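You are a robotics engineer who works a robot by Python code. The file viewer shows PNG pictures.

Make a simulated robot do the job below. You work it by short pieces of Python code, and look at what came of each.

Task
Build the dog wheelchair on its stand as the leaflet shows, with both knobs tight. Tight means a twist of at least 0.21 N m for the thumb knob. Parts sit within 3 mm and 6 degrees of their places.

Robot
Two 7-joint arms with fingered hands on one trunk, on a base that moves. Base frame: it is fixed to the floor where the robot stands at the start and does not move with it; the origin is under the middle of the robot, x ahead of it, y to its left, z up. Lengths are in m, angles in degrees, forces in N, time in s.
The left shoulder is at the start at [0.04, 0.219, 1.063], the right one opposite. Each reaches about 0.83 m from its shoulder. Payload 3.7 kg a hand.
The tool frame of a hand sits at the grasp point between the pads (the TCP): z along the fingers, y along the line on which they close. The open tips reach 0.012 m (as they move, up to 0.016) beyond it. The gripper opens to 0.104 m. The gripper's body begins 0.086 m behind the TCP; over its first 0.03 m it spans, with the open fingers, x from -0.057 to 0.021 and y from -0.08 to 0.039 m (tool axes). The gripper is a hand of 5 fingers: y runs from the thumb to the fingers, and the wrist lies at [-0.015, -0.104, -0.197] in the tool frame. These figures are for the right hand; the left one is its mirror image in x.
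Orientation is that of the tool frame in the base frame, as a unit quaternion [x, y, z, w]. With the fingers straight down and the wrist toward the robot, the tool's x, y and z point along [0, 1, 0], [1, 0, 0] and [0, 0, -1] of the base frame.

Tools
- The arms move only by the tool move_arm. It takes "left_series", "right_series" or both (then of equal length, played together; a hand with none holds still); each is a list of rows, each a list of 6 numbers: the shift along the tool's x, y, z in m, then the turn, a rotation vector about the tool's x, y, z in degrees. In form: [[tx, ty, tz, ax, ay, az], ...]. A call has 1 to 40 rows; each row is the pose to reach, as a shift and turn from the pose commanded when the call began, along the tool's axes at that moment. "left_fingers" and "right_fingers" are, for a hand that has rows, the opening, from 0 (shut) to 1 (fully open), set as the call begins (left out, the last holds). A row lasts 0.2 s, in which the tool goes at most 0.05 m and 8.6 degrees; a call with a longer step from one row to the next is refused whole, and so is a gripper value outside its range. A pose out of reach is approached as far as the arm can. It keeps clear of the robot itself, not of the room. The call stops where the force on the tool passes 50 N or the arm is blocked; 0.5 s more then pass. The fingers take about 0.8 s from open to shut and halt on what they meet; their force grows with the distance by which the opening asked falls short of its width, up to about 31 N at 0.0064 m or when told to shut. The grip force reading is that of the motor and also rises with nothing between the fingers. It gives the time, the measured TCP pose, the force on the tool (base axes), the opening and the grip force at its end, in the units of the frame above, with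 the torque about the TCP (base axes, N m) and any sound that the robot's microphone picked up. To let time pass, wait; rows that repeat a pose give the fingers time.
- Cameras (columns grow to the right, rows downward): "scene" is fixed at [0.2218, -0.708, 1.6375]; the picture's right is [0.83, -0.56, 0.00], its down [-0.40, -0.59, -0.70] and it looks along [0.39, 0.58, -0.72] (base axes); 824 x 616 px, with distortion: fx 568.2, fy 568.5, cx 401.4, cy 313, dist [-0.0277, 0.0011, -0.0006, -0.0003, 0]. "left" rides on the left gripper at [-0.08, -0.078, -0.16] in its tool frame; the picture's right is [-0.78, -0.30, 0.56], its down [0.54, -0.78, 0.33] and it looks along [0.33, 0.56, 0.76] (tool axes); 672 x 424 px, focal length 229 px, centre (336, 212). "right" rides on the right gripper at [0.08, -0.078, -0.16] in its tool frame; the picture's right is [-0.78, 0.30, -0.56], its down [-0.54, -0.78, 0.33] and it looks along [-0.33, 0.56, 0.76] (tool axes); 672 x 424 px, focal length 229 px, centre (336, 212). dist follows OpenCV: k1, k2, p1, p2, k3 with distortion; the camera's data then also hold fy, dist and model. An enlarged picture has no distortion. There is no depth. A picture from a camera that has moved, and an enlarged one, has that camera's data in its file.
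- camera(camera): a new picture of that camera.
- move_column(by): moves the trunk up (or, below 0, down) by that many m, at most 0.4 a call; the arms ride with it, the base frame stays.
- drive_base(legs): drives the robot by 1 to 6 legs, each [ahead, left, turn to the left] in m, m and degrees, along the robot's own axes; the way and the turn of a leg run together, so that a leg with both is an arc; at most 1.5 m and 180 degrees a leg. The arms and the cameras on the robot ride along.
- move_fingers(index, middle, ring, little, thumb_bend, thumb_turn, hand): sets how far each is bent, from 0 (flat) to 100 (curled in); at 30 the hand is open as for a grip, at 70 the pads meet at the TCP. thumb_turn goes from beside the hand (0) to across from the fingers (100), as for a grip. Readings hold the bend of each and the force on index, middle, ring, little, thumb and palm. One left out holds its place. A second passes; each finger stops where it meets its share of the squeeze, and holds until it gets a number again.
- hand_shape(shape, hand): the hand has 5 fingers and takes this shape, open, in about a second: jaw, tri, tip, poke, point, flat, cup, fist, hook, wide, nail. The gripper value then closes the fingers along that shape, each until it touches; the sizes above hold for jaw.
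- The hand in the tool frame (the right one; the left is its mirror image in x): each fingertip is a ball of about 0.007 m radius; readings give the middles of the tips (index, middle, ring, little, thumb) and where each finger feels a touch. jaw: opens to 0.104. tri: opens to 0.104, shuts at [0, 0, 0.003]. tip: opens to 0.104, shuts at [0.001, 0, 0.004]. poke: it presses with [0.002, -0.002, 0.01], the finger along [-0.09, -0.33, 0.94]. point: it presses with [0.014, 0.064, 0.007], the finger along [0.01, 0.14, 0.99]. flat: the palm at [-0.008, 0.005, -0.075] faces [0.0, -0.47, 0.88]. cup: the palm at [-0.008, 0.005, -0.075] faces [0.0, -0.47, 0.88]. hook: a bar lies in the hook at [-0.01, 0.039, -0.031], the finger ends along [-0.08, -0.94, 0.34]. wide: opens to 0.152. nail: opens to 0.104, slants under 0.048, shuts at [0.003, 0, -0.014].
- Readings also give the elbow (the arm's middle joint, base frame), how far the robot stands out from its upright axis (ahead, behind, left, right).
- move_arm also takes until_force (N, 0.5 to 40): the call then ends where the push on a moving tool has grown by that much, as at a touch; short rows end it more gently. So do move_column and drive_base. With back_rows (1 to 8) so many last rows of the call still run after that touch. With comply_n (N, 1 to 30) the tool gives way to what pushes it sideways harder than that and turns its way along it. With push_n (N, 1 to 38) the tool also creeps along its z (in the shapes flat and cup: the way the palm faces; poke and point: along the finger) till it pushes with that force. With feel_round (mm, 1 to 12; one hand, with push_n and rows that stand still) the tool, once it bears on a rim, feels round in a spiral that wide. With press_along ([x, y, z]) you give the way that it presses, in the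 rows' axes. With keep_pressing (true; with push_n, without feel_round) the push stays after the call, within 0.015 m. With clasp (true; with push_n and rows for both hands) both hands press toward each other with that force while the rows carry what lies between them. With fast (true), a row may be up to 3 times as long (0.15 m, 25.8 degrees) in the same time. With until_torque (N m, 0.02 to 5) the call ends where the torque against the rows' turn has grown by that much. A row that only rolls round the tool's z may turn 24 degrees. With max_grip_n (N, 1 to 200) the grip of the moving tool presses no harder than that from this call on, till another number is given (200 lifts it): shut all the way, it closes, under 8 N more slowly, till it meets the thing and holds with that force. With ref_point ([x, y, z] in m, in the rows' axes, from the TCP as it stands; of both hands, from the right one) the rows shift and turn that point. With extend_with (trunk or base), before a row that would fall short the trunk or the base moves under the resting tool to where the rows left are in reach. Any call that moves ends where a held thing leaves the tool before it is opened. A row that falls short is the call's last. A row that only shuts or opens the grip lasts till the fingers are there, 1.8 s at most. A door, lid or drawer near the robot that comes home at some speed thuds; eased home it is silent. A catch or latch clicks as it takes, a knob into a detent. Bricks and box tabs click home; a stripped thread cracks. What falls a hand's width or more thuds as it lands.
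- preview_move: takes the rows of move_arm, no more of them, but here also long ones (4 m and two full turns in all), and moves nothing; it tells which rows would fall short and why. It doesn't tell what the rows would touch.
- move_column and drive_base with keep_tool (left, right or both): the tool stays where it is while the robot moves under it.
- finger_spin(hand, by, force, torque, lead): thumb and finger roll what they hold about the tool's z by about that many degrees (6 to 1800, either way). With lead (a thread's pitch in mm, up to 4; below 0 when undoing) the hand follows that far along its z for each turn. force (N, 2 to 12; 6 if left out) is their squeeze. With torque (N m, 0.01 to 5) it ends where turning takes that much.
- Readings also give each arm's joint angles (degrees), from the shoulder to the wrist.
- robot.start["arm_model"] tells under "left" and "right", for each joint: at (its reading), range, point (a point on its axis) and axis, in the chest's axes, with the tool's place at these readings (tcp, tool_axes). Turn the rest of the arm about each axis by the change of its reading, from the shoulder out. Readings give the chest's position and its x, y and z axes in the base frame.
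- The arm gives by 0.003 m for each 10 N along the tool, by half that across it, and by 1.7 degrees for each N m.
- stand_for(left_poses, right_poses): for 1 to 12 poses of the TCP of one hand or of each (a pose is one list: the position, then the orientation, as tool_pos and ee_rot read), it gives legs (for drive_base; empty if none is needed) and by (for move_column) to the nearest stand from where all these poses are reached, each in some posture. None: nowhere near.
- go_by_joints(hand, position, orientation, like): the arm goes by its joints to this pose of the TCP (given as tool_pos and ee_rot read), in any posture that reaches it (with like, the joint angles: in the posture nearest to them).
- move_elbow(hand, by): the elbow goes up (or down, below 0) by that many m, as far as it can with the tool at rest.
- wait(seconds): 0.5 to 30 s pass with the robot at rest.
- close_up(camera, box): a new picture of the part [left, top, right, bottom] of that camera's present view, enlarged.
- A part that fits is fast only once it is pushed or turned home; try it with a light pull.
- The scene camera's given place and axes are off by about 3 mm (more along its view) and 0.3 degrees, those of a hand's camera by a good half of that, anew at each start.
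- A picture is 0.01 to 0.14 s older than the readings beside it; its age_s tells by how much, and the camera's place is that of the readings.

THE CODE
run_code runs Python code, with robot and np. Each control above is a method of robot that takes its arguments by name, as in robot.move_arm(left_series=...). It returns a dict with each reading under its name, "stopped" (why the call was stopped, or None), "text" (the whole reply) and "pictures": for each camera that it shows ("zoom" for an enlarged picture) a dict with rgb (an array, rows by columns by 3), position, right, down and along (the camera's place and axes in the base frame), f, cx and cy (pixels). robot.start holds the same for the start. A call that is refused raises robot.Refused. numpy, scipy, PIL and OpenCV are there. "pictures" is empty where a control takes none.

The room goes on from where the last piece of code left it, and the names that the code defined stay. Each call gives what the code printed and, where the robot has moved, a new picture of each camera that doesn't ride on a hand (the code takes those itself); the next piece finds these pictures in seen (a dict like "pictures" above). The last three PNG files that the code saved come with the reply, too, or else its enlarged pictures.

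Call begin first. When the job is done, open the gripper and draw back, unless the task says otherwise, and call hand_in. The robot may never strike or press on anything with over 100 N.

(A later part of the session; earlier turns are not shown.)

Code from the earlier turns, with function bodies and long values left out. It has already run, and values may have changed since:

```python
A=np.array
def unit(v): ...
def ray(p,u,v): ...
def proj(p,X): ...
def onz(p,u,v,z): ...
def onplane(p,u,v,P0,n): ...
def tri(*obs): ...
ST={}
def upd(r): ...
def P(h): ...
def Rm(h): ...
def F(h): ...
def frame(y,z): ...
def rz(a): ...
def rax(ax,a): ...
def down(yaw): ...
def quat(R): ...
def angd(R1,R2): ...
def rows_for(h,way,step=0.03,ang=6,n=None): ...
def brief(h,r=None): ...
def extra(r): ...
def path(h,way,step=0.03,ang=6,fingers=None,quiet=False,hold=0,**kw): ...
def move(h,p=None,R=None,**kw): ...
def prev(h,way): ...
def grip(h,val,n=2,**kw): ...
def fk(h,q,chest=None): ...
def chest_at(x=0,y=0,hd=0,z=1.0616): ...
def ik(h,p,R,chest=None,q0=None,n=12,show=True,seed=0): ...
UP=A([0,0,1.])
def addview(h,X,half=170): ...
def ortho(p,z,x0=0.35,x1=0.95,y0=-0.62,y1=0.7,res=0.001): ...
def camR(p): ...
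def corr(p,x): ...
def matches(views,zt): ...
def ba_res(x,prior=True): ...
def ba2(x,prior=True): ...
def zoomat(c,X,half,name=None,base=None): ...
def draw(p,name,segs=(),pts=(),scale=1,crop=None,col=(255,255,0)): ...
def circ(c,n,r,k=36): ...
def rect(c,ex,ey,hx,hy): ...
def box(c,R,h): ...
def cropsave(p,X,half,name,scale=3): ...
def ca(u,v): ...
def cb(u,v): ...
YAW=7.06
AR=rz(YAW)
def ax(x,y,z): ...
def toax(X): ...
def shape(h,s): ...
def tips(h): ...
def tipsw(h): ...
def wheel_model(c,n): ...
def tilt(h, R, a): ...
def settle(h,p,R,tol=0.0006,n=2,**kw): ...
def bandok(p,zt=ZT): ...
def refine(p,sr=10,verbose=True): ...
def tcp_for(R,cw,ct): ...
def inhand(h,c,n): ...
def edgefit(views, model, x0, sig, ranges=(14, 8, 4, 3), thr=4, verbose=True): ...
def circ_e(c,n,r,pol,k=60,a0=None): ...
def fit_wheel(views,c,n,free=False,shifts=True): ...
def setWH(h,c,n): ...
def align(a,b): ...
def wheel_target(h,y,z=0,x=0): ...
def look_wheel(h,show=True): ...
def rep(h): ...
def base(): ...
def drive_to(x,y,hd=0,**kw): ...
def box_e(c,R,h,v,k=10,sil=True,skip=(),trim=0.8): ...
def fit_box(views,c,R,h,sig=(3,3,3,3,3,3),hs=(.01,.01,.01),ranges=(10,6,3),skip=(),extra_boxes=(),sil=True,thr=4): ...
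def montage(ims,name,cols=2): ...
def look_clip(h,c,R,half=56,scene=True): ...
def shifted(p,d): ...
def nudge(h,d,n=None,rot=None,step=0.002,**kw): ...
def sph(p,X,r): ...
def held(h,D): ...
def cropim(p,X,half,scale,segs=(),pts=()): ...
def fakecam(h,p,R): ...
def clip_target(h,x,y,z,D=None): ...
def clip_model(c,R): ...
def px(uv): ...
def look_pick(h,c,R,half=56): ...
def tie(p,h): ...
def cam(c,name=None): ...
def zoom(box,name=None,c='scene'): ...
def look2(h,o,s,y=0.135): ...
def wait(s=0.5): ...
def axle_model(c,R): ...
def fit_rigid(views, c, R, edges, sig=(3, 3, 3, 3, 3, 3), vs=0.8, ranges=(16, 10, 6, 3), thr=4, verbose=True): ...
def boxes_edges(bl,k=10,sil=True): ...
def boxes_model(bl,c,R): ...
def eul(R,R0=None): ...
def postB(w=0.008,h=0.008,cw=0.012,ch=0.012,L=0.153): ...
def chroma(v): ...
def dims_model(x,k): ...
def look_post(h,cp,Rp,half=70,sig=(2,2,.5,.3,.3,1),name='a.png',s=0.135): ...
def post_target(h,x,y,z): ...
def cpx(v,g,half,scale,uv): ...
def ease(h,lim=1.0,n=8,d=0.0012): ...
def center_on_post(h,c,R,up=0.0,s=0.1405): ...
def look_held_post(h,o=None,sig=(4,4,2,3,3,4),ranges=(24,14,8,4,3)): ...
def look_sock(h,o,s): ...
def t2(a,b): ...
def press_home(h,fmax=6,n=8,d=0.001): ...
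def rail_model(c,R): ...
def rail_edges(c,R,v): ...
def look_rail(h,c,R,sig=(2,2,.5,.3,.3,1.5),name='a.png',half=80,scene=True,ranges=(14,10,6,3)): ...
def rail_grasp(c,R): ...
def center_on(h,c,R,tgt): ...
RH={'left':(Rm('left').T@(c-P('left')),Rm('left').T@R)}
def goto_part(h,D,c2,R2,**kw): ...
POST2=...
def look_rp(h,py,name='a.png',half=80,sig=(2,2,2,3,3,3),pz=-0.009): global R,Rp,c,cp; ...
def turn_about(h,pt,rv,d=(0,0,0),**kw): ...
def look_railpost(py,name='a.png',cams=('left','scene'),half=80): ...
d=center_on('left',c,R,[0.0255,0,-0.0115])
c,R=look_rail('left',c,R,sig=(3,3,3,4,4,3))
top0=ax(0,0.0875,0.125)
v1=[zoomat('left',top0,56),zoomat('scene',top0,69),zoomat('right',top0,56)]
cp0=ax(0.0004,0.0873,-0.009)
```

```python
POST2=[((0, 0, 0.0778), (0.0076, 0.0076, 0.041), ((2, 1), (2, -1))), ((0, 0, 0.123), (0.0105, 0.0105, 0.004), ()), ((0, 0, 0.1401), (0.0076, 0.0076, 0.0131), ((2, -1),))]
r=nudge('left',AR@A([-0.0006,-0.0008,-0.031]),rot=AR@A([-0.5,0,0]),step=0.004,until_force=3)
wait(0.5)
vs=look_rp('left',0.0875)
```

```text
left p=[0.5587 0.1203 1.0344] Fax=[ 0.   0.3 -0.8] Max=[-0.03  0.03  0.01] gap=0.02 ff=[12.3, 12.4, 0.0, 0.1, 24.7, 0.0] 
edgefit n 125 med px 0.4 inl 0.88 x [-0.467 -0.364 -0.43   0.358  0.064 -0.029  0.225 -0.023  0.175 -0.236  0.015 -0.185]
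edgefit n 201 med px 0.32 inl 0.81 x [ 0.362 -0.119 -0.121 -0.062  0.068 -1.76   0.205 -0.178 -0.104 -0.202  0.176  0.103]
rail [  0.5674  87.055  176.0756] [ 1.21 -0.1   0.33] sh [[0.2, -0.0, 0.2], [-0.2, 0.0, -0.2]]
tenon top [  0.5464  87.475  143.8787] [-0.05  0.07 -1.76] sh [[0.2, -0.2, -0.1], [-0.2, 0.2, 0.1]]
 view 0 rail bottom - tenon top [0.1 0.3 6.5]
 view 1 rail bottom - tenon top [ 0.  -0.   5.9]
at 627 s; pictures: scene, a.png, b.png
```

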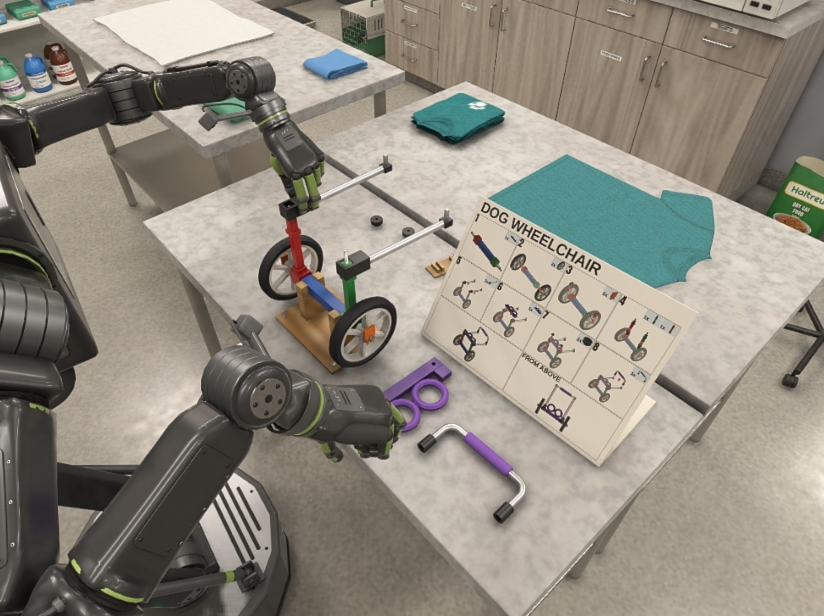

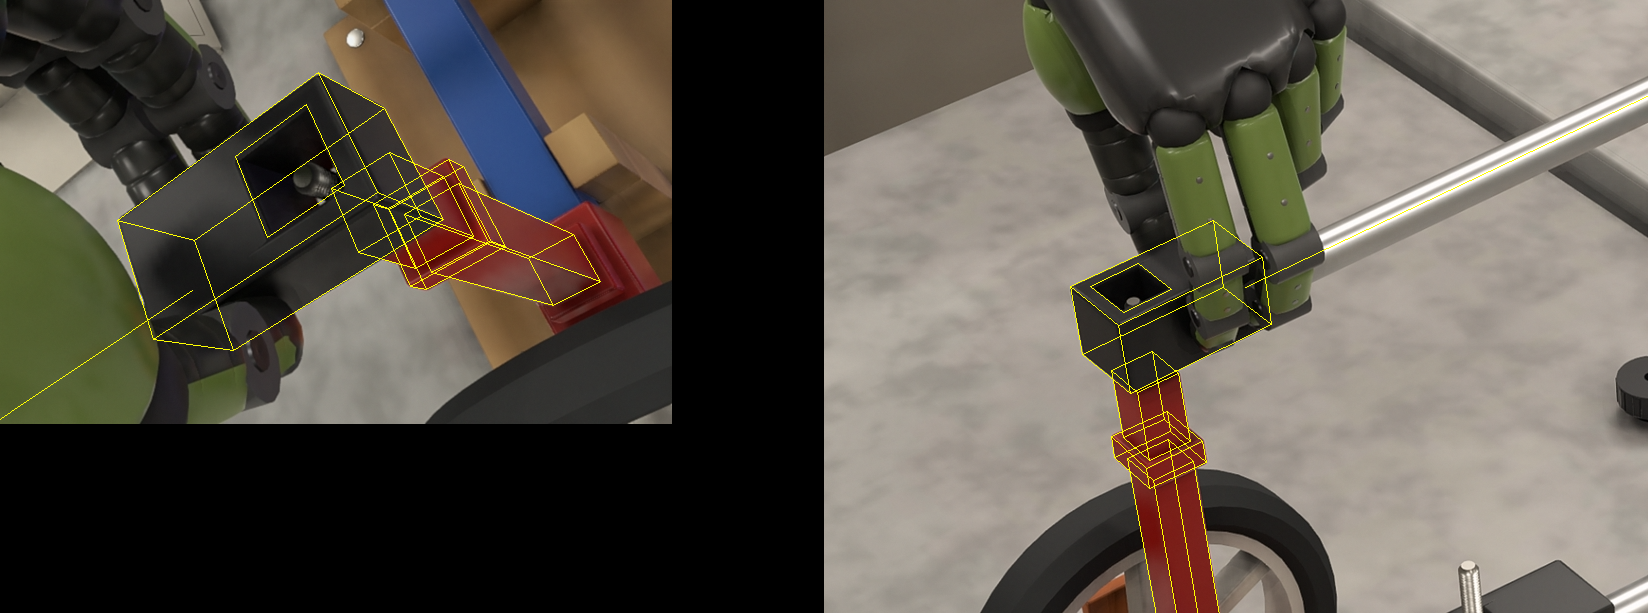

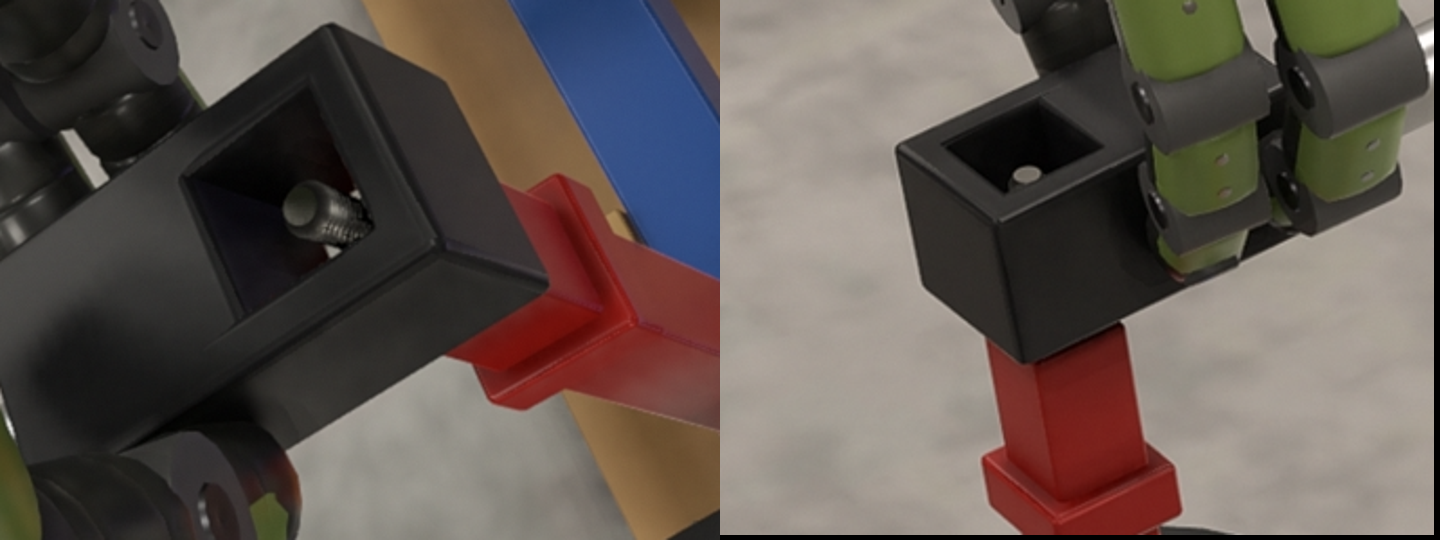

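```python
r=nudge('left',AR@A([-0.0006,0.0002,-0.004]),step=0.002)
for dz in (0.010,0.010,0.010):
    r=nudge('left',-UP*dz,step=0.001,until_force=2.5)
    if r['stopped']: break
wait(0.5)
vs=look_rp('left',0.0875)
```

```text
left p=[0.5572 0.1199 1.0291] Fax=[ 0.3 -0.  -0.7] Max=[0.04 0.05 0.  ] gap=0.02 ff=[12.4, 12.3, 0.0, 0.0, 24.7, 0.0] 
left p=[0.5566 0.1203 1.026 ] Fax=[-0.1  0.8  1. ] Max=[-0.01  0.05 -0.02] gap=0.0202 ff=[11.5, 12.9, 0.0, 0.0, 25.2, 0.0] STOP stopped in row 6 (left hand): the force on the tool changed by as much as was asked; the c
edgefit n 125 med px 0.3 inl 0.78 x [ 2.523 -1.6    0.489  0.548  1.341 -0.146 -0.308  0.262  0.222  0.365 -0.298 -0.211]
edgefit n 175 med px 0.38 inl 0.81 x [ 0.596 -0.421  1.863  0.419 -0.083 -1.472  0.708  0.044  0.492 -0.702 -0.048 -0.473]
rail [  0.8784  86.1609 169.0473] [1.96 1.27 0.26] sh [[-0.3, 0.3, 0.2], [0.4, -0.3, -0.2]]
tenon top [  0.1684  85.93   145.8591] [ 0.41 -0.13 -1.47] sh [[0.7, 0.0, 0.5], [-0.7, -0.0, -0.5]]
 view 0 rail bottom - tenon top [-0.9  1.5 -3.1]
 view 1 rail bottom - tenon top [ 1.2  0.7 -2.5]
at 630 s; pictures: scene, a.png, b.png
```

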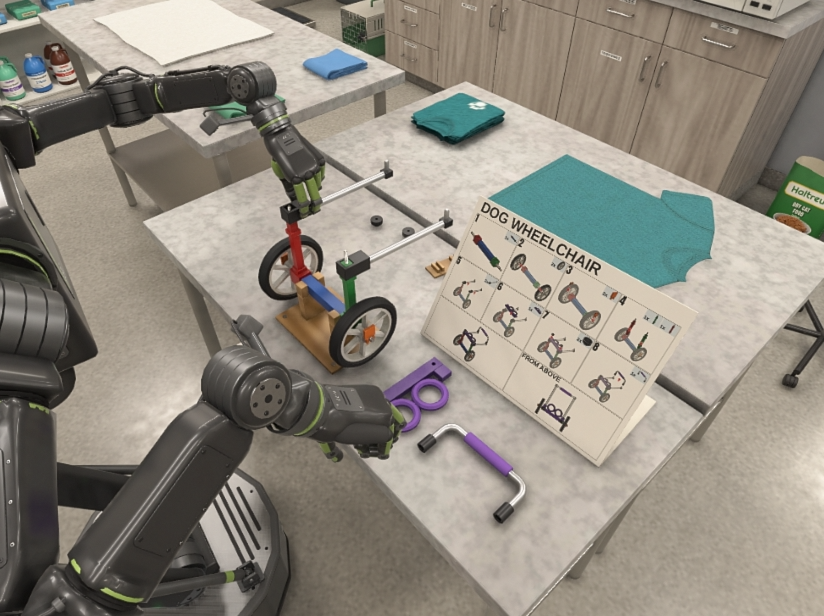

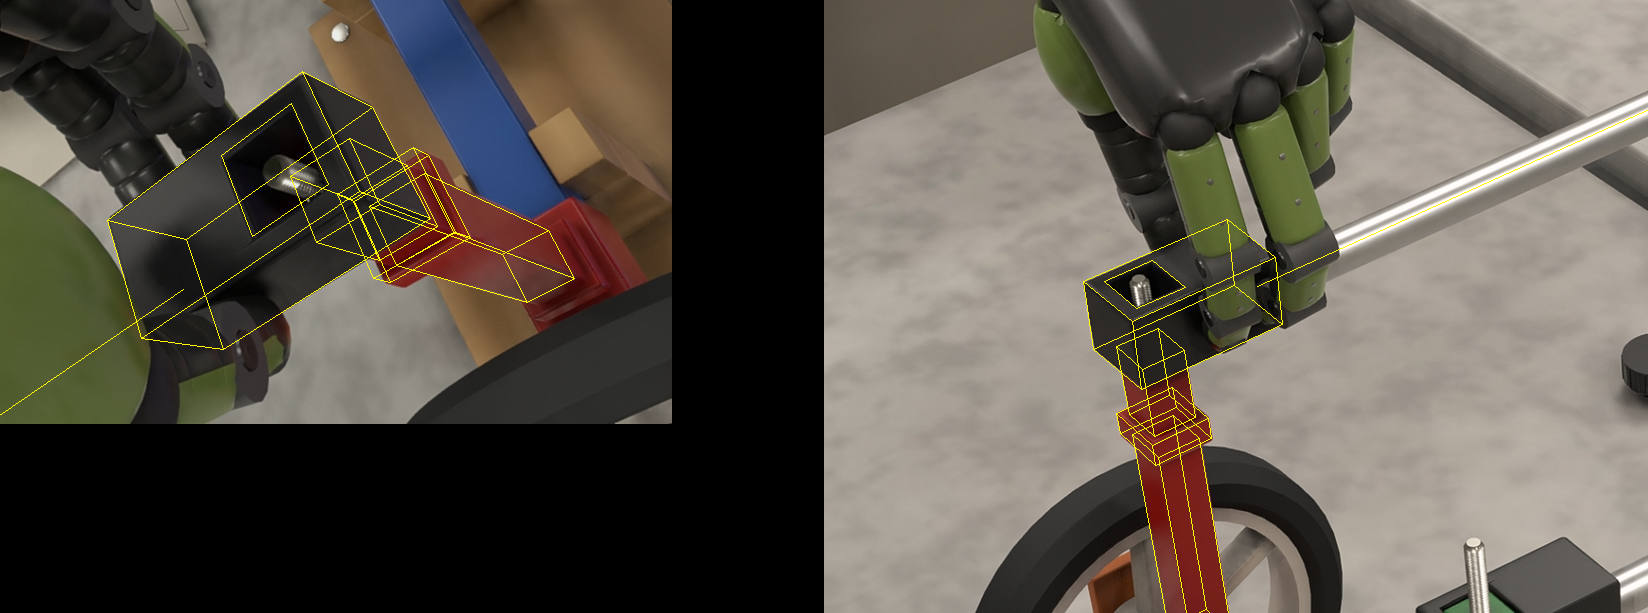

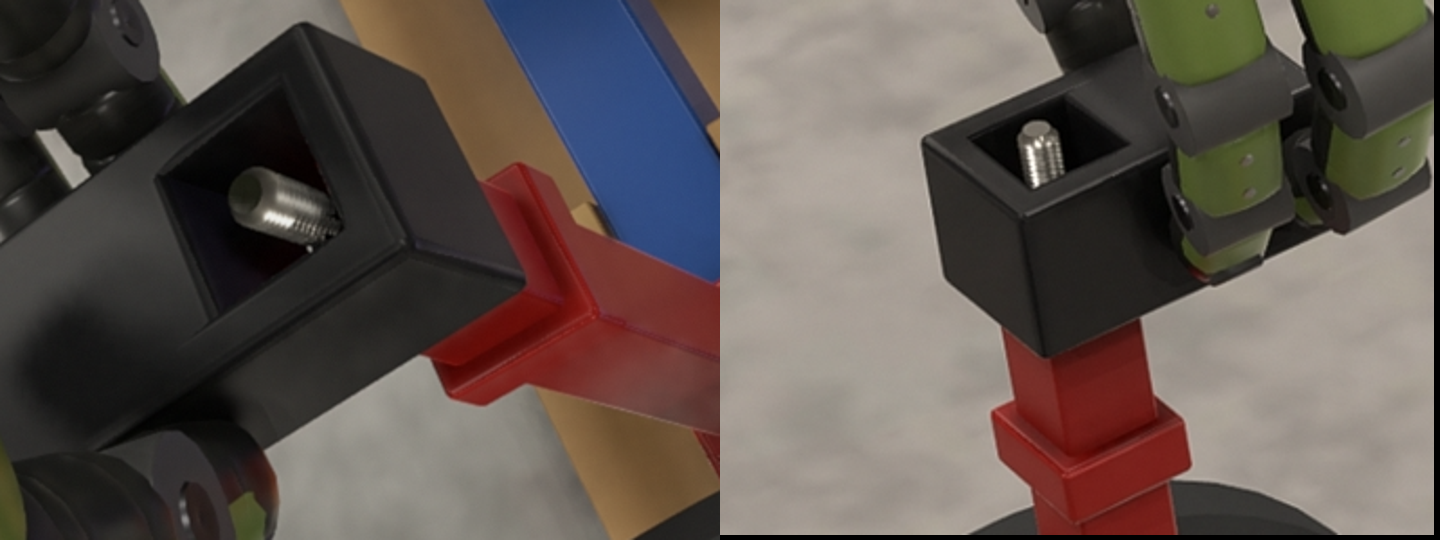

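```python
r=nudge('left',AR@A([0,0.0008,0]),n=2,hold=2)
r=nudge('left',-UP*0.006,step=0.001,until_force=2.5)
wait(0.5)
vs=look_rp('left',0.0875)
```

```text
left p=[0.5572 0.1208 1.026 ] Fax=[-0.9  0.3 -0.2] Max=[ 0.06  0.09 -0.04] gap=0.0202 ff=[12.0, 12.8, 0.0, 0.0, 25.0, 0.1] 
left p=[0.558  0.1207 1.0192] Fax=[ 0.6  0.3 -0.1] Max=[ 0.    0.02 -0.01] gap=0.0202 ff=[11.8, 13.0, 0.0, 0.0, 25.0, 0.1] 
edgefit n 126 med px 0.32 inl 0.83 x [-0.699 -0.759 -0.099 -0.612 -1.021  0.2    0.31   0.126  0.394 -0.325 -0.143 -0.397]
edgefit n 179 med px 0.31 inl 0.75 x [ 0.524  0.427  0.036  0.049  0.132 -1.756  0.392  0.009  0.172 -0.387 -0.004 -0.172]
rail [  0.8494  87.2492 162.3075] [1.23 0.27 0.55] sh [[0.3, 0.1, 0.4], [-0.3, -0.1, -0.4]]
tenon top [  0.9031  87.6822 144.0353] [ 0.06  0.13 -1.76] sh [[0.4, 0.0, 0.2], [-0.4, -0.0, -0.2]]
 view 0 rail bottom - tenon top [-0.3  0.2 -7.5]
 view 1 rail bottom - tenon top [-0.1 -0.  -7.9]
at 633 s; pictures: scene, a.png, b.png
```

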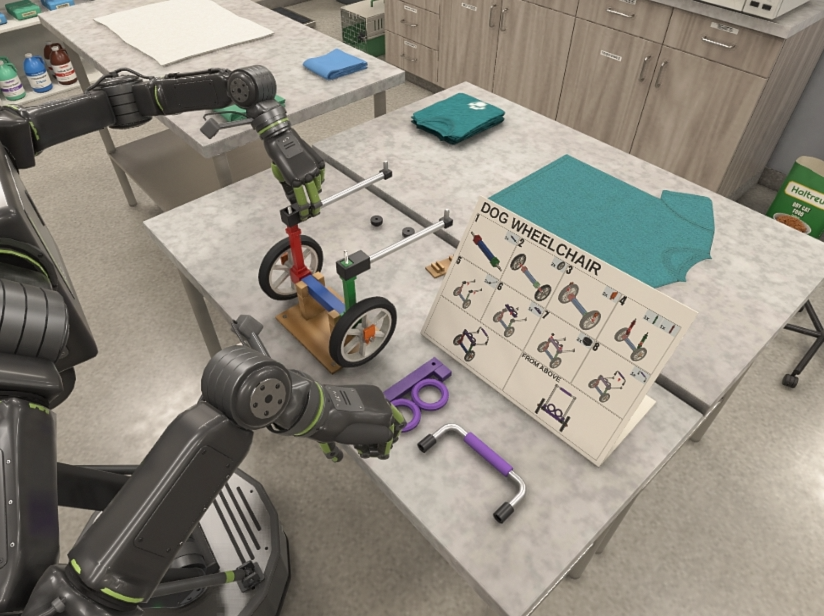

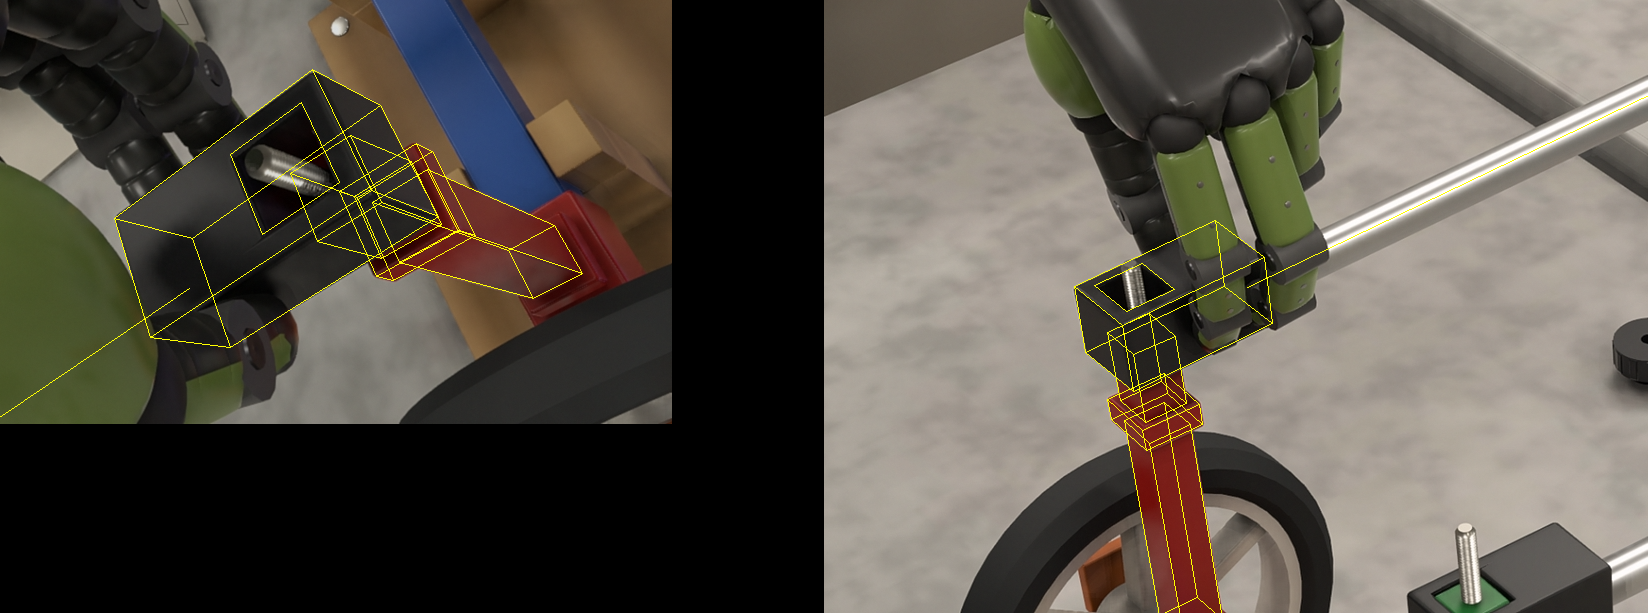

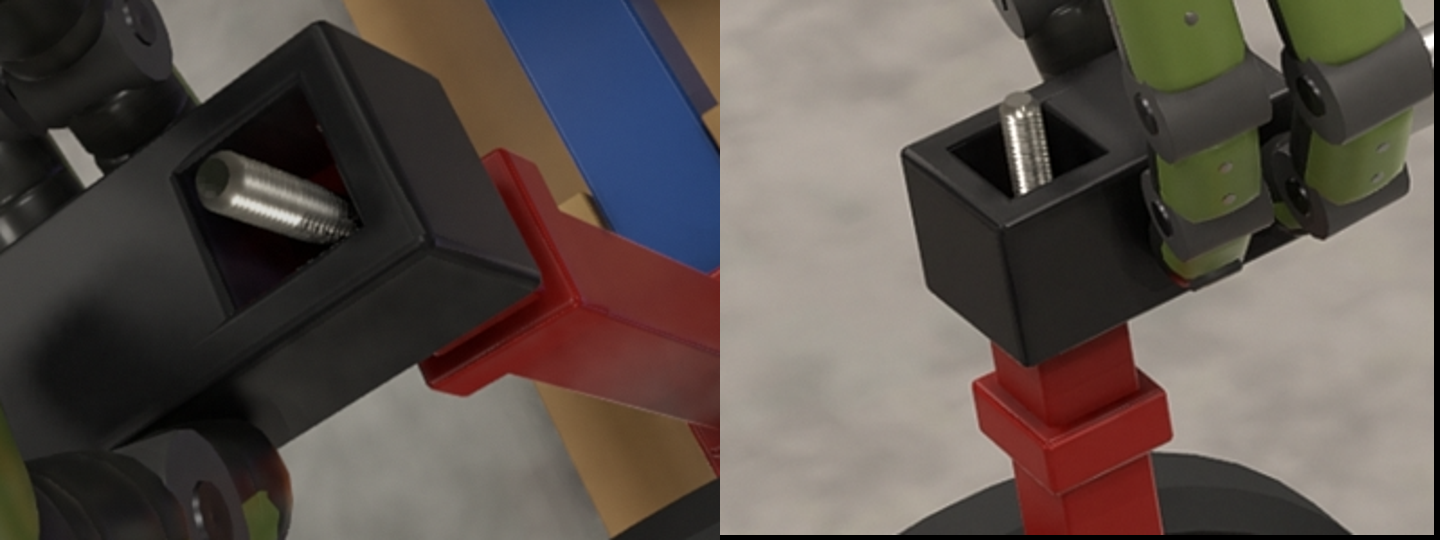

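```python
for dz in (0.010,0.010):
    r=nudge('left',AR@A([-0.0003,0,-dz]),step=0.001,until_force=2.5)
    if r['stopped']: break
ok=press_home('left',fmax=4,n=5); print(ok)
vs=look_rp('left',0.0875)
```

```text
left p=[0.5567 0.1206 1.0096] Fax=[ 0.4 -1.1 -0.4] Max=[-0.03  0.01 -0.02] gap=0.02 ff=[11.2, 13.2, 0.0, 0.1, 24.6, 0.0] 
left p=[0.5571 0.1207 1.0023] Fax=[-0.6 -1.6  0.8] Max=[-0.    0.06  0.  ] gap=0.0196 ff=[11.9, 13.6, 0.0, 0.1, 24.9, 0.0] STOP stopped in row 11 (left hand): the force on the tool changed by as much as was asked; the 
left p=[0.5569 0.1205 1.0021] Fax=[ 0.6 -1.4  2.4] Max=[0.02 0.04 0.  ] gap=0.0193 ff=[12.5, 13.6, 0.0, 0.1, 24.9, 0.0] 
left p=[0.5566 0.1204 1.002 ] Fax=[1.6 0.1 1.3] Max=[0.01 0.02 0.03] gap=0.0193 ff=[12.4, 13.5, 0.0, 0.0, 25.2, 0.1] 
left p=[0.5564 0.121  1.001 ] Fax=[0.7 0.9 6.6] Max=[0.   0.09 0.01] gap=0.0197 ff=[12.4, 13.0, 0.0, 0.0, 26.5, 0.1] 
False
edgefit n 117 med px 0.38 inl 0.79 x [ 0.73  -0.431  1.159  0.56   1.464 -1.615 -0.373  0.259  0.31   0.39  -0.269 -0.284]
edgefit n 151 med px 0.41 inl 0.83 x [-0.483  1.103  1.56   0.087  0.172 -0.69  -0.502  0.395  0.326  0.498 -0.384 -0.31 ]
rail [  0.3853  88.0759 145.1885] [ 1.95  1.66 -1.  ] sh [[-0.4, 0.3, 0.3], [0.4, -0.3, -0.3]]
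tenon top [  0.0805  88.3631 145.5596] [ 0.11  0.16 -0.69] sh [[-0.5, 0.4, 0.3], [0.5, -0.4, -0.3]]
 view 0 rail bottom - tenon top [ -0.3   0.5 -26.4]
 view 1 rail bottom - tenon top [ -0.5   0.7 -26.3]
at 642 s; pictures: scene, a.png, b.png
```

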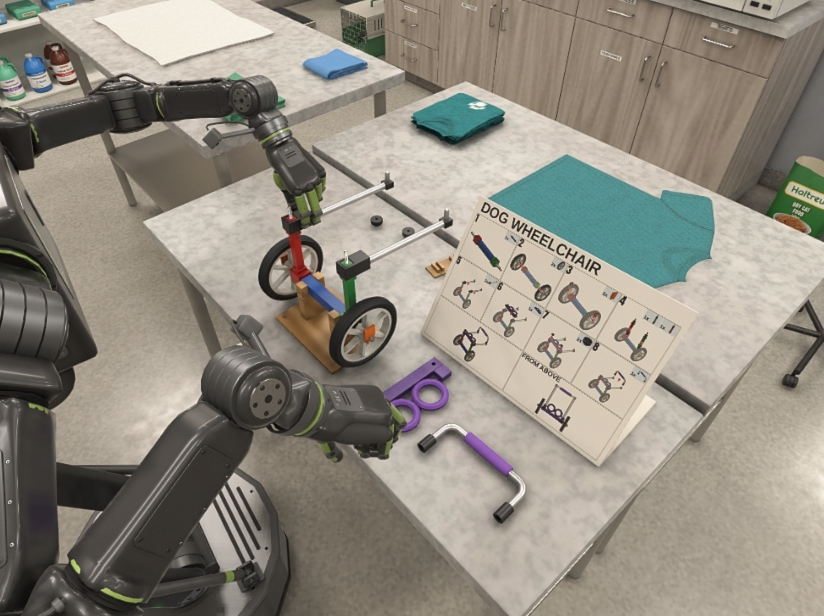

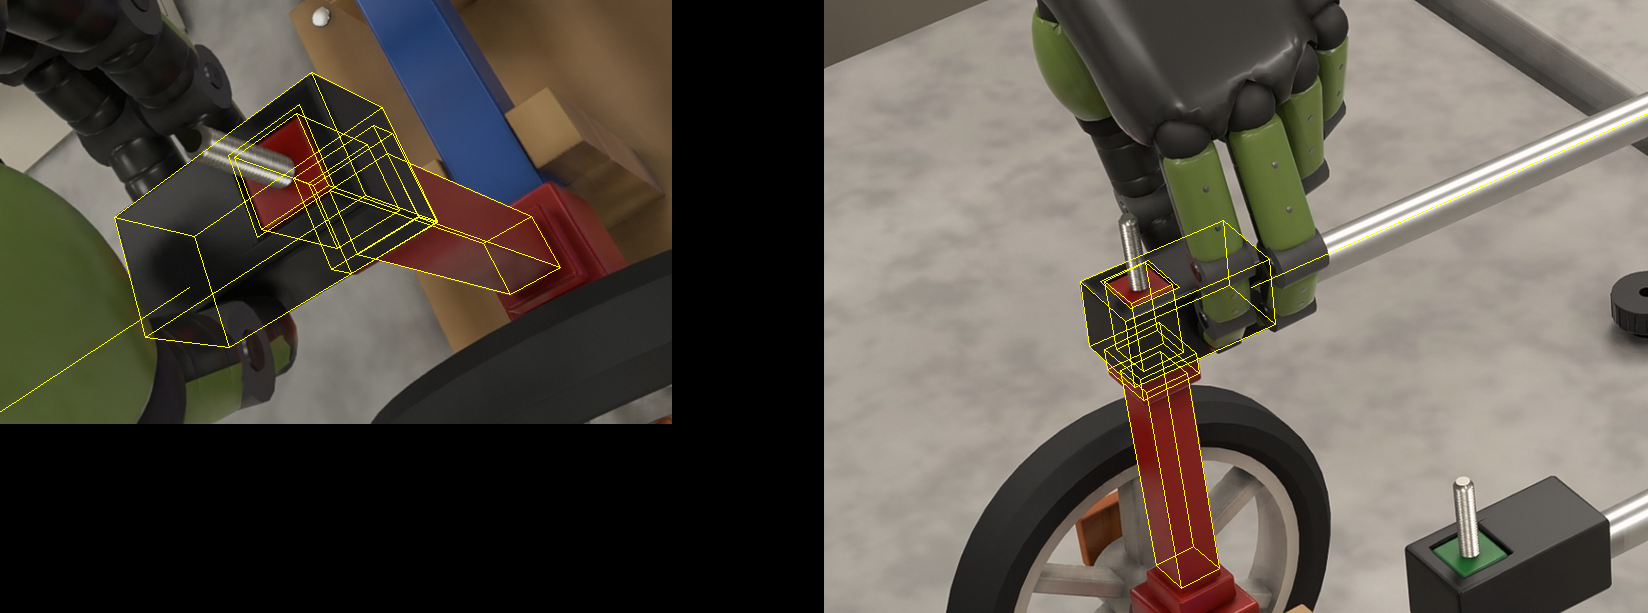

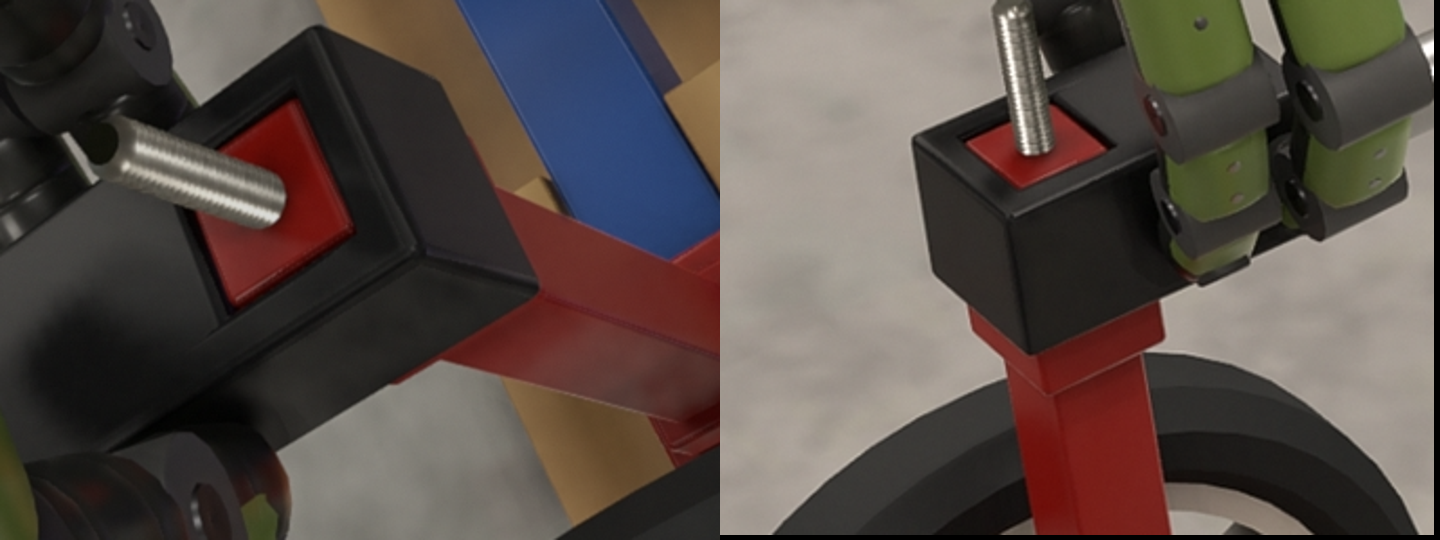

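```python
for i in range(6):
    r=nudge('left',UP*0.0008,hold=1)
    if F('left')[2]<1.2: break
r=grip('left',0.28,3)
r=grip('left',0.47,2)
r=nudge('left',UP*0.09,step=0.01)
wait(0.5)
vA=zoomat('scene',ax(0.01,0.0875,0.135),69); vB=zoomat('scene',ax(0.01,-0.0825,0.135),69)
montage([cropim(vA,ax(0.01,0.0875,0.135),170,2.2),cropim(vB,ax(0.01,-0.0825,0.135),170,2.2)],'a.png')
p=cam('left','b.png')
```

```text
left p=[0.5562 0.1211 1.0011] Fax=[1.2 0.5 4.4] Max=[0.05 0.09 0.02] gap=0.0197 ff=[12.6, 12.9, 0.1, 0.0, 26.2, 0.1] 
left p=[0.5561 0.1212 1.0013] Fax=[0.5 0.3 3.6] Max=[-0.01  0.08 -0.03] gap=0.0197 ff=[12.6, 13.0, 0.0, 0.1, 25.9, 0.0] 
left p=[0.5562 0.1211 1.0014] Fax=[0.4 0.9 1.1] Max=[-0.01  0.07  0.  ] gap=0.0197 ff=[12.7, 12.6, 0.0, 0.0, 25.7, 0.0] 
left t=644.9 p=[0.5571 0.1194 1.0012] F=[-0.2 -1.1  0.1] M=[ 0.01 -0.03  0.04] gap=0.0289 grip=0.0 j=[ 72.  35. -68.  94.  91. -67. -32.]
   >> left joints allow a turn about the tool's z of: [140.0, -190.0]
left t=645.9 p=[0.5571 0.1194 1.0012] F=[-0.3  0.4 -0.2] M=[-0.01  0.02 -0.03] gap=0.0477 grip=0.1 j=[ 72.  35. -68.  94.  91. -67. -32.]
   >> left joints allow a turn about the tool's z of: [140.0, -190.0]
left p=[0.5552 0.1199 1.0914] Fax=[ 0.3  0.1 -0.1] Max=[ 0.02 -0.02 -0.02] gap=0.0477 ff=[0.0, 0.0, 0.0, 0.1, 0.1, 0.0]
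at 649 s; pictures: scene, a.png, b.png
```

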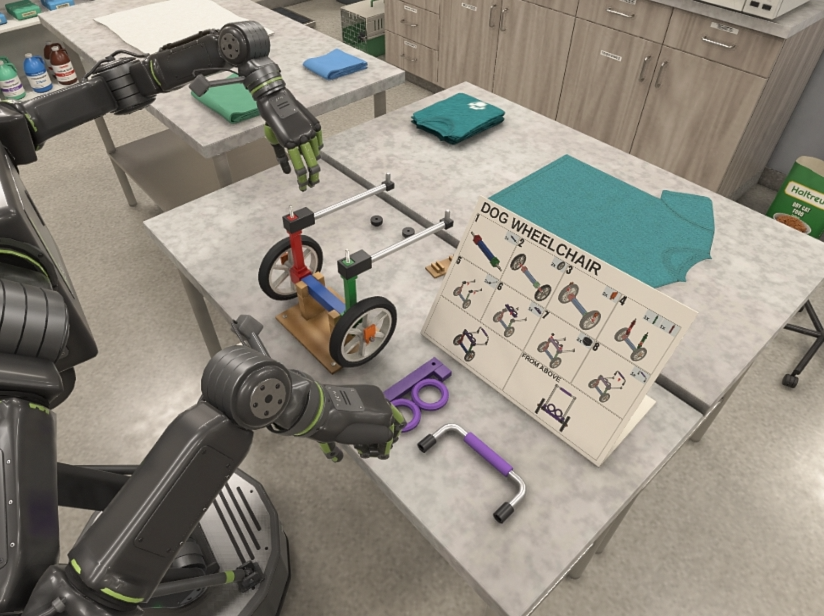

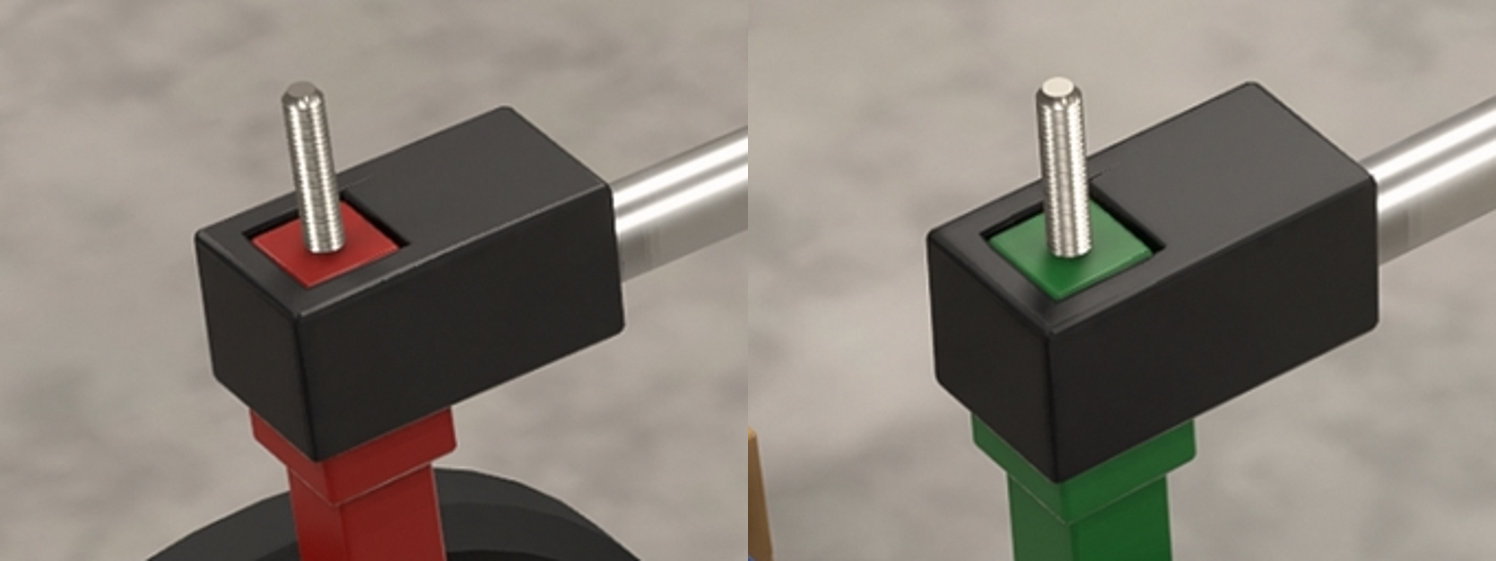

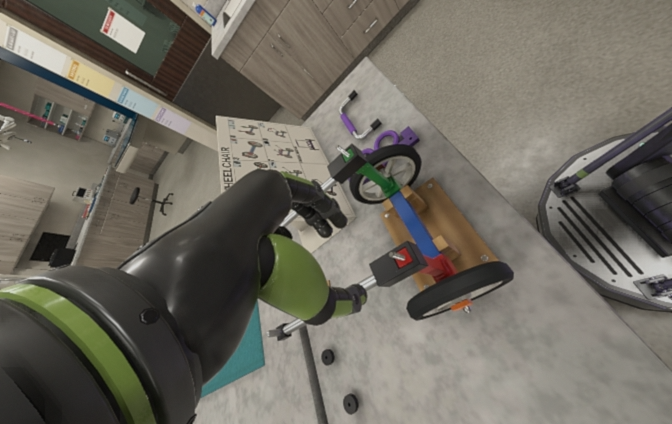

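```python
for py in (0.0875,-0.0825):
    cg,Rg=look_railpost(py,name='c.png',half=56)
p=cam('right','a.png')
v=zoomat('scene',A([0.58,-0.21,0.79]),69,'b.png')
v=zoom([440,280,578,383],'c.png','scene')
```

```text
edgefit n 166 med px 0.43 inl 0.79 x [ 2.906 -0.165  0.793  1.113  3.366 -0.37  -0.288  0.095  0.143  0.317 -0.096 -0.135]
edgefit n 142 med px 0.39 inl 0.73 x [-0.127  1.294  1.022  0.829  0.699 -1.19  -0.547  0.152 -0.095  0.545 -0.139  0.106]
rail [  2.8638  86.9787 146.2928] [ 1.51  3.21 -0.33]
tenon top [  1.5894  86.3564 144.9942] [ 0.9   0.6  -1.18]
edgefit n 157 med px 0.29 inl 0.91 x [ 2.323  0.501  0.728 -0.529  2.856 -1.783 -0.066  0.146  0.001  0.089 -0.141  0.006]
edgefit n 140 med px 0.49 inl 0.7 x [-1.222 -0.819  1.952 -0.636  1.415 -0.288 -0.014  0.015  0.146  0.002 -0.023 -0.127]
rail [  2.3668 -82.2883 146.2277] [-0.22  2.9  -1.79]
tenon top [  2.6477 -81.9498 145.8958] [-0.46  1.48 -0.29]
at 649 s; pictures: a.png, b.png, c.png
```

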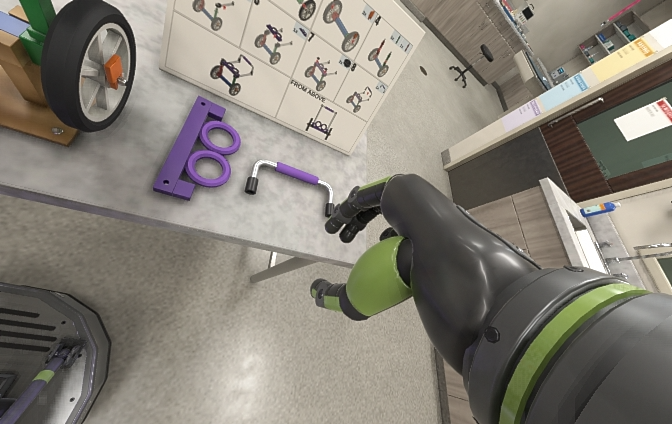

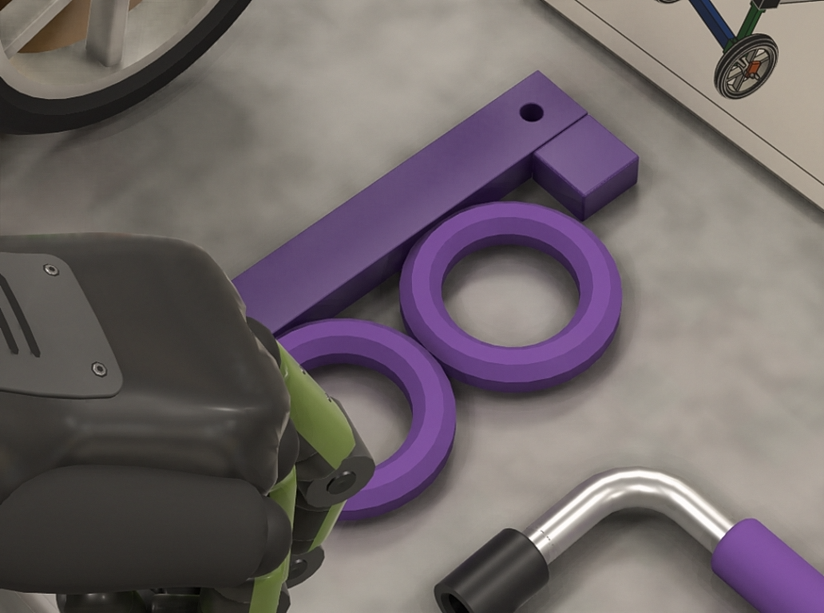

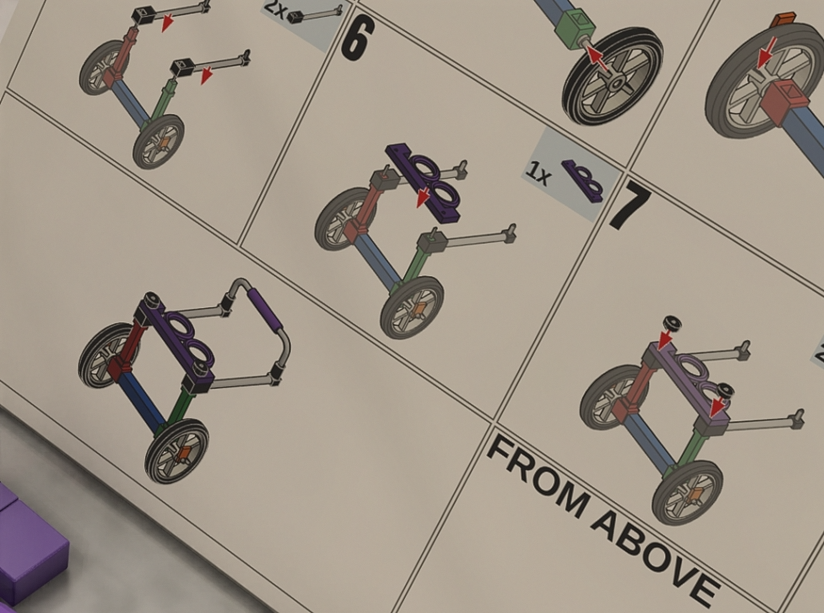

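```python
pk=A([0.588,-0.232,0.79]); pl=ax(0.045,0.002,0.155)
print(ST['right_joint angles'])
for b in [(0.06,0.06),(0.08,0.0),(0.1,0.08)]:
    print(b)
    ik('right',pk,down(6),chest_at(b[0],b[1],0,1.2166),n=8)
    print(' place'); ik('right',pl,down(YAW+90),chest_at(b[0],b[1],0,1.2166),n=8)
print(robot.start['arm_model']['right'] if True else '')
```

```text
[134.6, 117.7, -121.9, 135.0, -116.2, 77.6, -149.8]
(0.06, 0.06)
  q [  76.   53. -115.   90. -144.   31. -110.] margin 20 elbow [ 0.3  -0.4   1.16] wrist [ 0.49 -0.26  0.99]
  q [ 57.  55. -87.  90.  39. -38.  53.] margin 54 elbow [ 0.27 -0.41  1.11] wrist [ 0.49 -0.26  0.99]
  q [  89.  -19.  135.   90.  -37.  -49. -114.] margin 4 elbow [ 0.4  -0.07  1.2 ] wrist [ 0.49 -0.26  0.99]
  q [  16.    9.    8.   90. -164.   71.  166.] margin 0 elbow [ 0.2  -0.21  0.92] wrist [ 0.49 -0.26  0.99]
  q [ 15.  21.  -5.  90.  23. -67.  -2.] margin 44 elbow [ 0.2  -0.27  0.94] wrist [ 0.49 -0.26  0.99]
  q [  51.   55.  -78.   90. -141.   41. -132.] margin 23 elbow [ 0.26 -0.41  1.09] wrist [ 0.49 -0.26  0.99]
 place
  q [ 101.   20. -111.   69.  -40.   58.  115.] margin 36 elbow [ 0.4  -0.25  1.27] wrist [ 0.62 -0.06  1.22]
  q [  62.    6.  -31.   69. -110.  101.  126.] margin 14 elbow [ 0.39 -0.19  1.08] wrist [ 0.62 -0.06  1.22]
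  q [ 91.  22. -91.  69. -59.  67. 123.] margin 45 elbow [ 0.4  -0.26  1.22] wrist [ 0.62 -0.06  1.22]
  q [ 81.  21. -74.  69. -73.  76. 127.] margin 39 elbow [ 0.4  -0.26  1.18] wrist [ 0.62 -0.06  1.22]
(0.08, 0.0)
  q [  77.   48. -117.   97. -152.   40.  -98.] margin 12 elbow [ 0.34 -0.45  1.16] wrist [ 0.49 -0.26  0.99]
  q [ 58.  51. -90.  97.  30. -46.  65.] margin 47 elbow [ 0.3  -0.45  1.1 ] wrist [ 0.49 -0.26  0.99]
  q [  95.  -23.  147.   97.  -30.  -44. -125.] margin 0 elbow [ 0.42 -0.11  1.23] wrist [ 0.49 -0.26  0.99]
  q [ 13.  20. -12.  97.  17. -69.   9.] margin 43 elbow [ 0.21 -0.32  0.93] wrist [ 0.49 -0.26  0.99]
  q [  54.   51.  -85.   97. -150.   48. -118.] margin 14 elbow [ 0.29 -0.45  1.09] wrist [ 0.49 -0.26  0.99]
 place
  q [ 103.   14. -112.   71.  -39.   53.  121.] margin 35 elbow [ 0.43 -0.28  1.28] wrist [ 0.62 -0.06  1.22]
  q [  60.   -1.  -31.   71. -116.  101.  131.] margin 14 elbow [ 0.4  -0.2   1.07] wrist [ 0.62 -0.06  1.22]
  q [ 91.  16. -93.  71. -61.  62. 130.] margin 39 elbow [ 0.43 -0.29  1.22] wrist [ 0.62 -0.06  1.22]
(0.1, 0.08)
  q [  56.   62.  -90.   98. -146.   37. -122.] margin 18 elbow [ 0.28 -0.41  1.12] wrist [ 0.49 -0.26  0.99]
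  q [  64.   62. -100.   98.   33.  -35.   63.] margin 46 elbow [ 0.29 -0.41  1.14] wrist [ 0.49 -0.26  0.99]
  q [  89.  -18.  135.   98.  -34.  -56. -121.] margin 5 elbow [ 0.44 -0.06  1.2 ] wrist [ 0.49 -0.26  0.99]
  q [  78.   59. -119.   98.   29.  -31.   76.] margin 28 elbow [ 0.31 -0.41  1.17] wrist [ 0.49 -0.26  0.99]
  q [   9.    9.   13.   98. -162.   74.  162.] margin 2 elbow [ 0.21 -0.19  0.91] wrist [ 0.49 -0.26  0.99]
  q [  8.  25.  -2.  98.  26. -67.  -1.] margin 46 elbow [ 0.2  -0.27  0.93] wrist [ 0.49 -0.26  0.99]
 place
  q [ 103.   29. -110.   83.  -46.   55.  121.] margin 37 elbow [ 0.42 -0.28  1.27] wrist [ 0.62 -0.06  1.22]
  q [  58.   15.  -35.   83. -103.  100.  134.] margin 15 elbow [ 0.41 -0.21  1.07] wrist [ 0.62 -0.06  1.22]
  q [ 92.  30. -93.  83. -60.  63. 128.] margin 44 elbow [ 0.42 -0.28  1.22] wrist [ 0.62 -0.06  1.22]
{'at': [125.57, 19.84, -64.11, 100.87, -86.32, 115.16, -98.43], 'range': [[-66.0, 170.0], [-23.0, 147.0], [-147.0, 147.0], [2.0, 144.0], [-164.0, 164.0], [-115.0, 115.0], [-172.0, 172.0]], 'point': [[0.039, -0.1522, 0.0004], [0.039, -0.2207, 0.0003], [0.1117, -0.2531, 0.0524], [0.2814, -0.3118, 0.1846], [0.2823, -0.2315, 0.2369], [0.2523, -0.0534, 0.3207], [0.2855, -0.0533, 0.2768]], 'axis': [[0.0, -1.0, -0.0015], [0.5825, 0.0012, -0.8128], [0.7646, -0.3403, 0.5474], [-0.6445, -0.4117, 0.6443], [-0.1503, 0.8944, 0.4212], [-0.7895, 0.1479, -0.5957], [0.6026, 0.0018, -0.7981]], 'slides': [False, False, False, False, False, False, False], 'tcp': [0.357, -0.0379, 0.1236], 'tool_axes': [[0.0, 1.0, 0.0022], [1.0, 0.0, 0.0009], [0.0009, 0.0022, -1.0]]}
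at 649 s; pictures: none, as the robot has not moved
```

```python
r=path('left',[(A([0.54,0.16,1.13]),None),(A([0.48,0.30,1.13]),down(-45))],step=0.03)
drive_to(-0.12,0.06,0)
print(P('right'))
pp=A([0.30,-0.33,1.05])
s=ik('right',pp,down(6),chest_at(-0.12,0.06,0,1.2166),n=8)
```

```text
left t=651.0 p=[0.4814 0.3018 1.1301] F=[0.  0.8 0.4] M=[0.   0.03 0.02] gap=0.0478 grip=0.2 j=[ 79.  71. -56. 118.  97. -75.   2.]
   >> left joints allow a turn about the tool's z of: [170.0, -180.0]
base [-0.1215  0.0594  0.4   ] None
[ 0.2055 -0.3683  1.0176]
  q [  45.   92.  -40.  120. -102.   60. -154.] margin 18 elbow [-0.07 -0.48  1.23] wrist [ 0.2  -0.36  1.25]
  q [ 134.   -9.  127.  120.  -79.  -59. -116.] margin 14 elbow [ 0.16 -0.13  1.43] wrist [ 0.2  -0.36  1.25]
  q [ 16.  56.  14. 120.  61. -96.  13.] margin 19 elbow [-0.01 -0.43  1.06] wrist [ 0.2  -0.36  1.25]
  q [  12.   98.  -11.  120.  -99.   54. -152.] margin 20 elbow [-0.07 -0.48  1.26] wrist [ 0.2  -0.36  1.25]
at 653 s; pictures: scene
```

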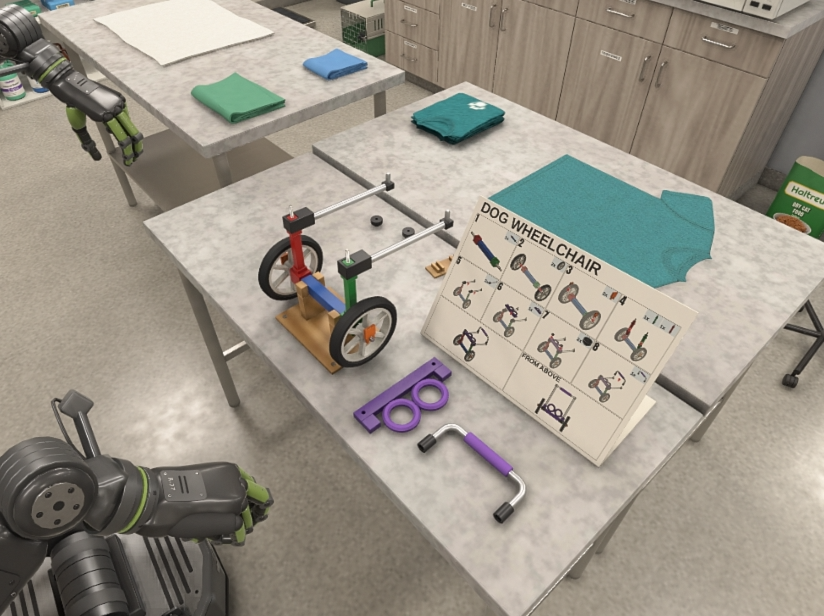

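```python
pp=A([0.33,-0.33,1.0])
try:
    r=upd(robot.go_by_joints(hand='right',position=[float(x) for x in pp],orientation=[float(x) for x in quat(down(6))],like=[70,65,-85,105,55,-65,50]))
    brief('right',r); extra(r); print(ST['right_elbow'])
except robot.Refused as e: print(e)
vS=zoomat('scene',A([0.58,-0.21,0.79]),69,'a.png')
```

```text
it found no way there; nothing moved
at 653 s; pictures: scene, a.png
```

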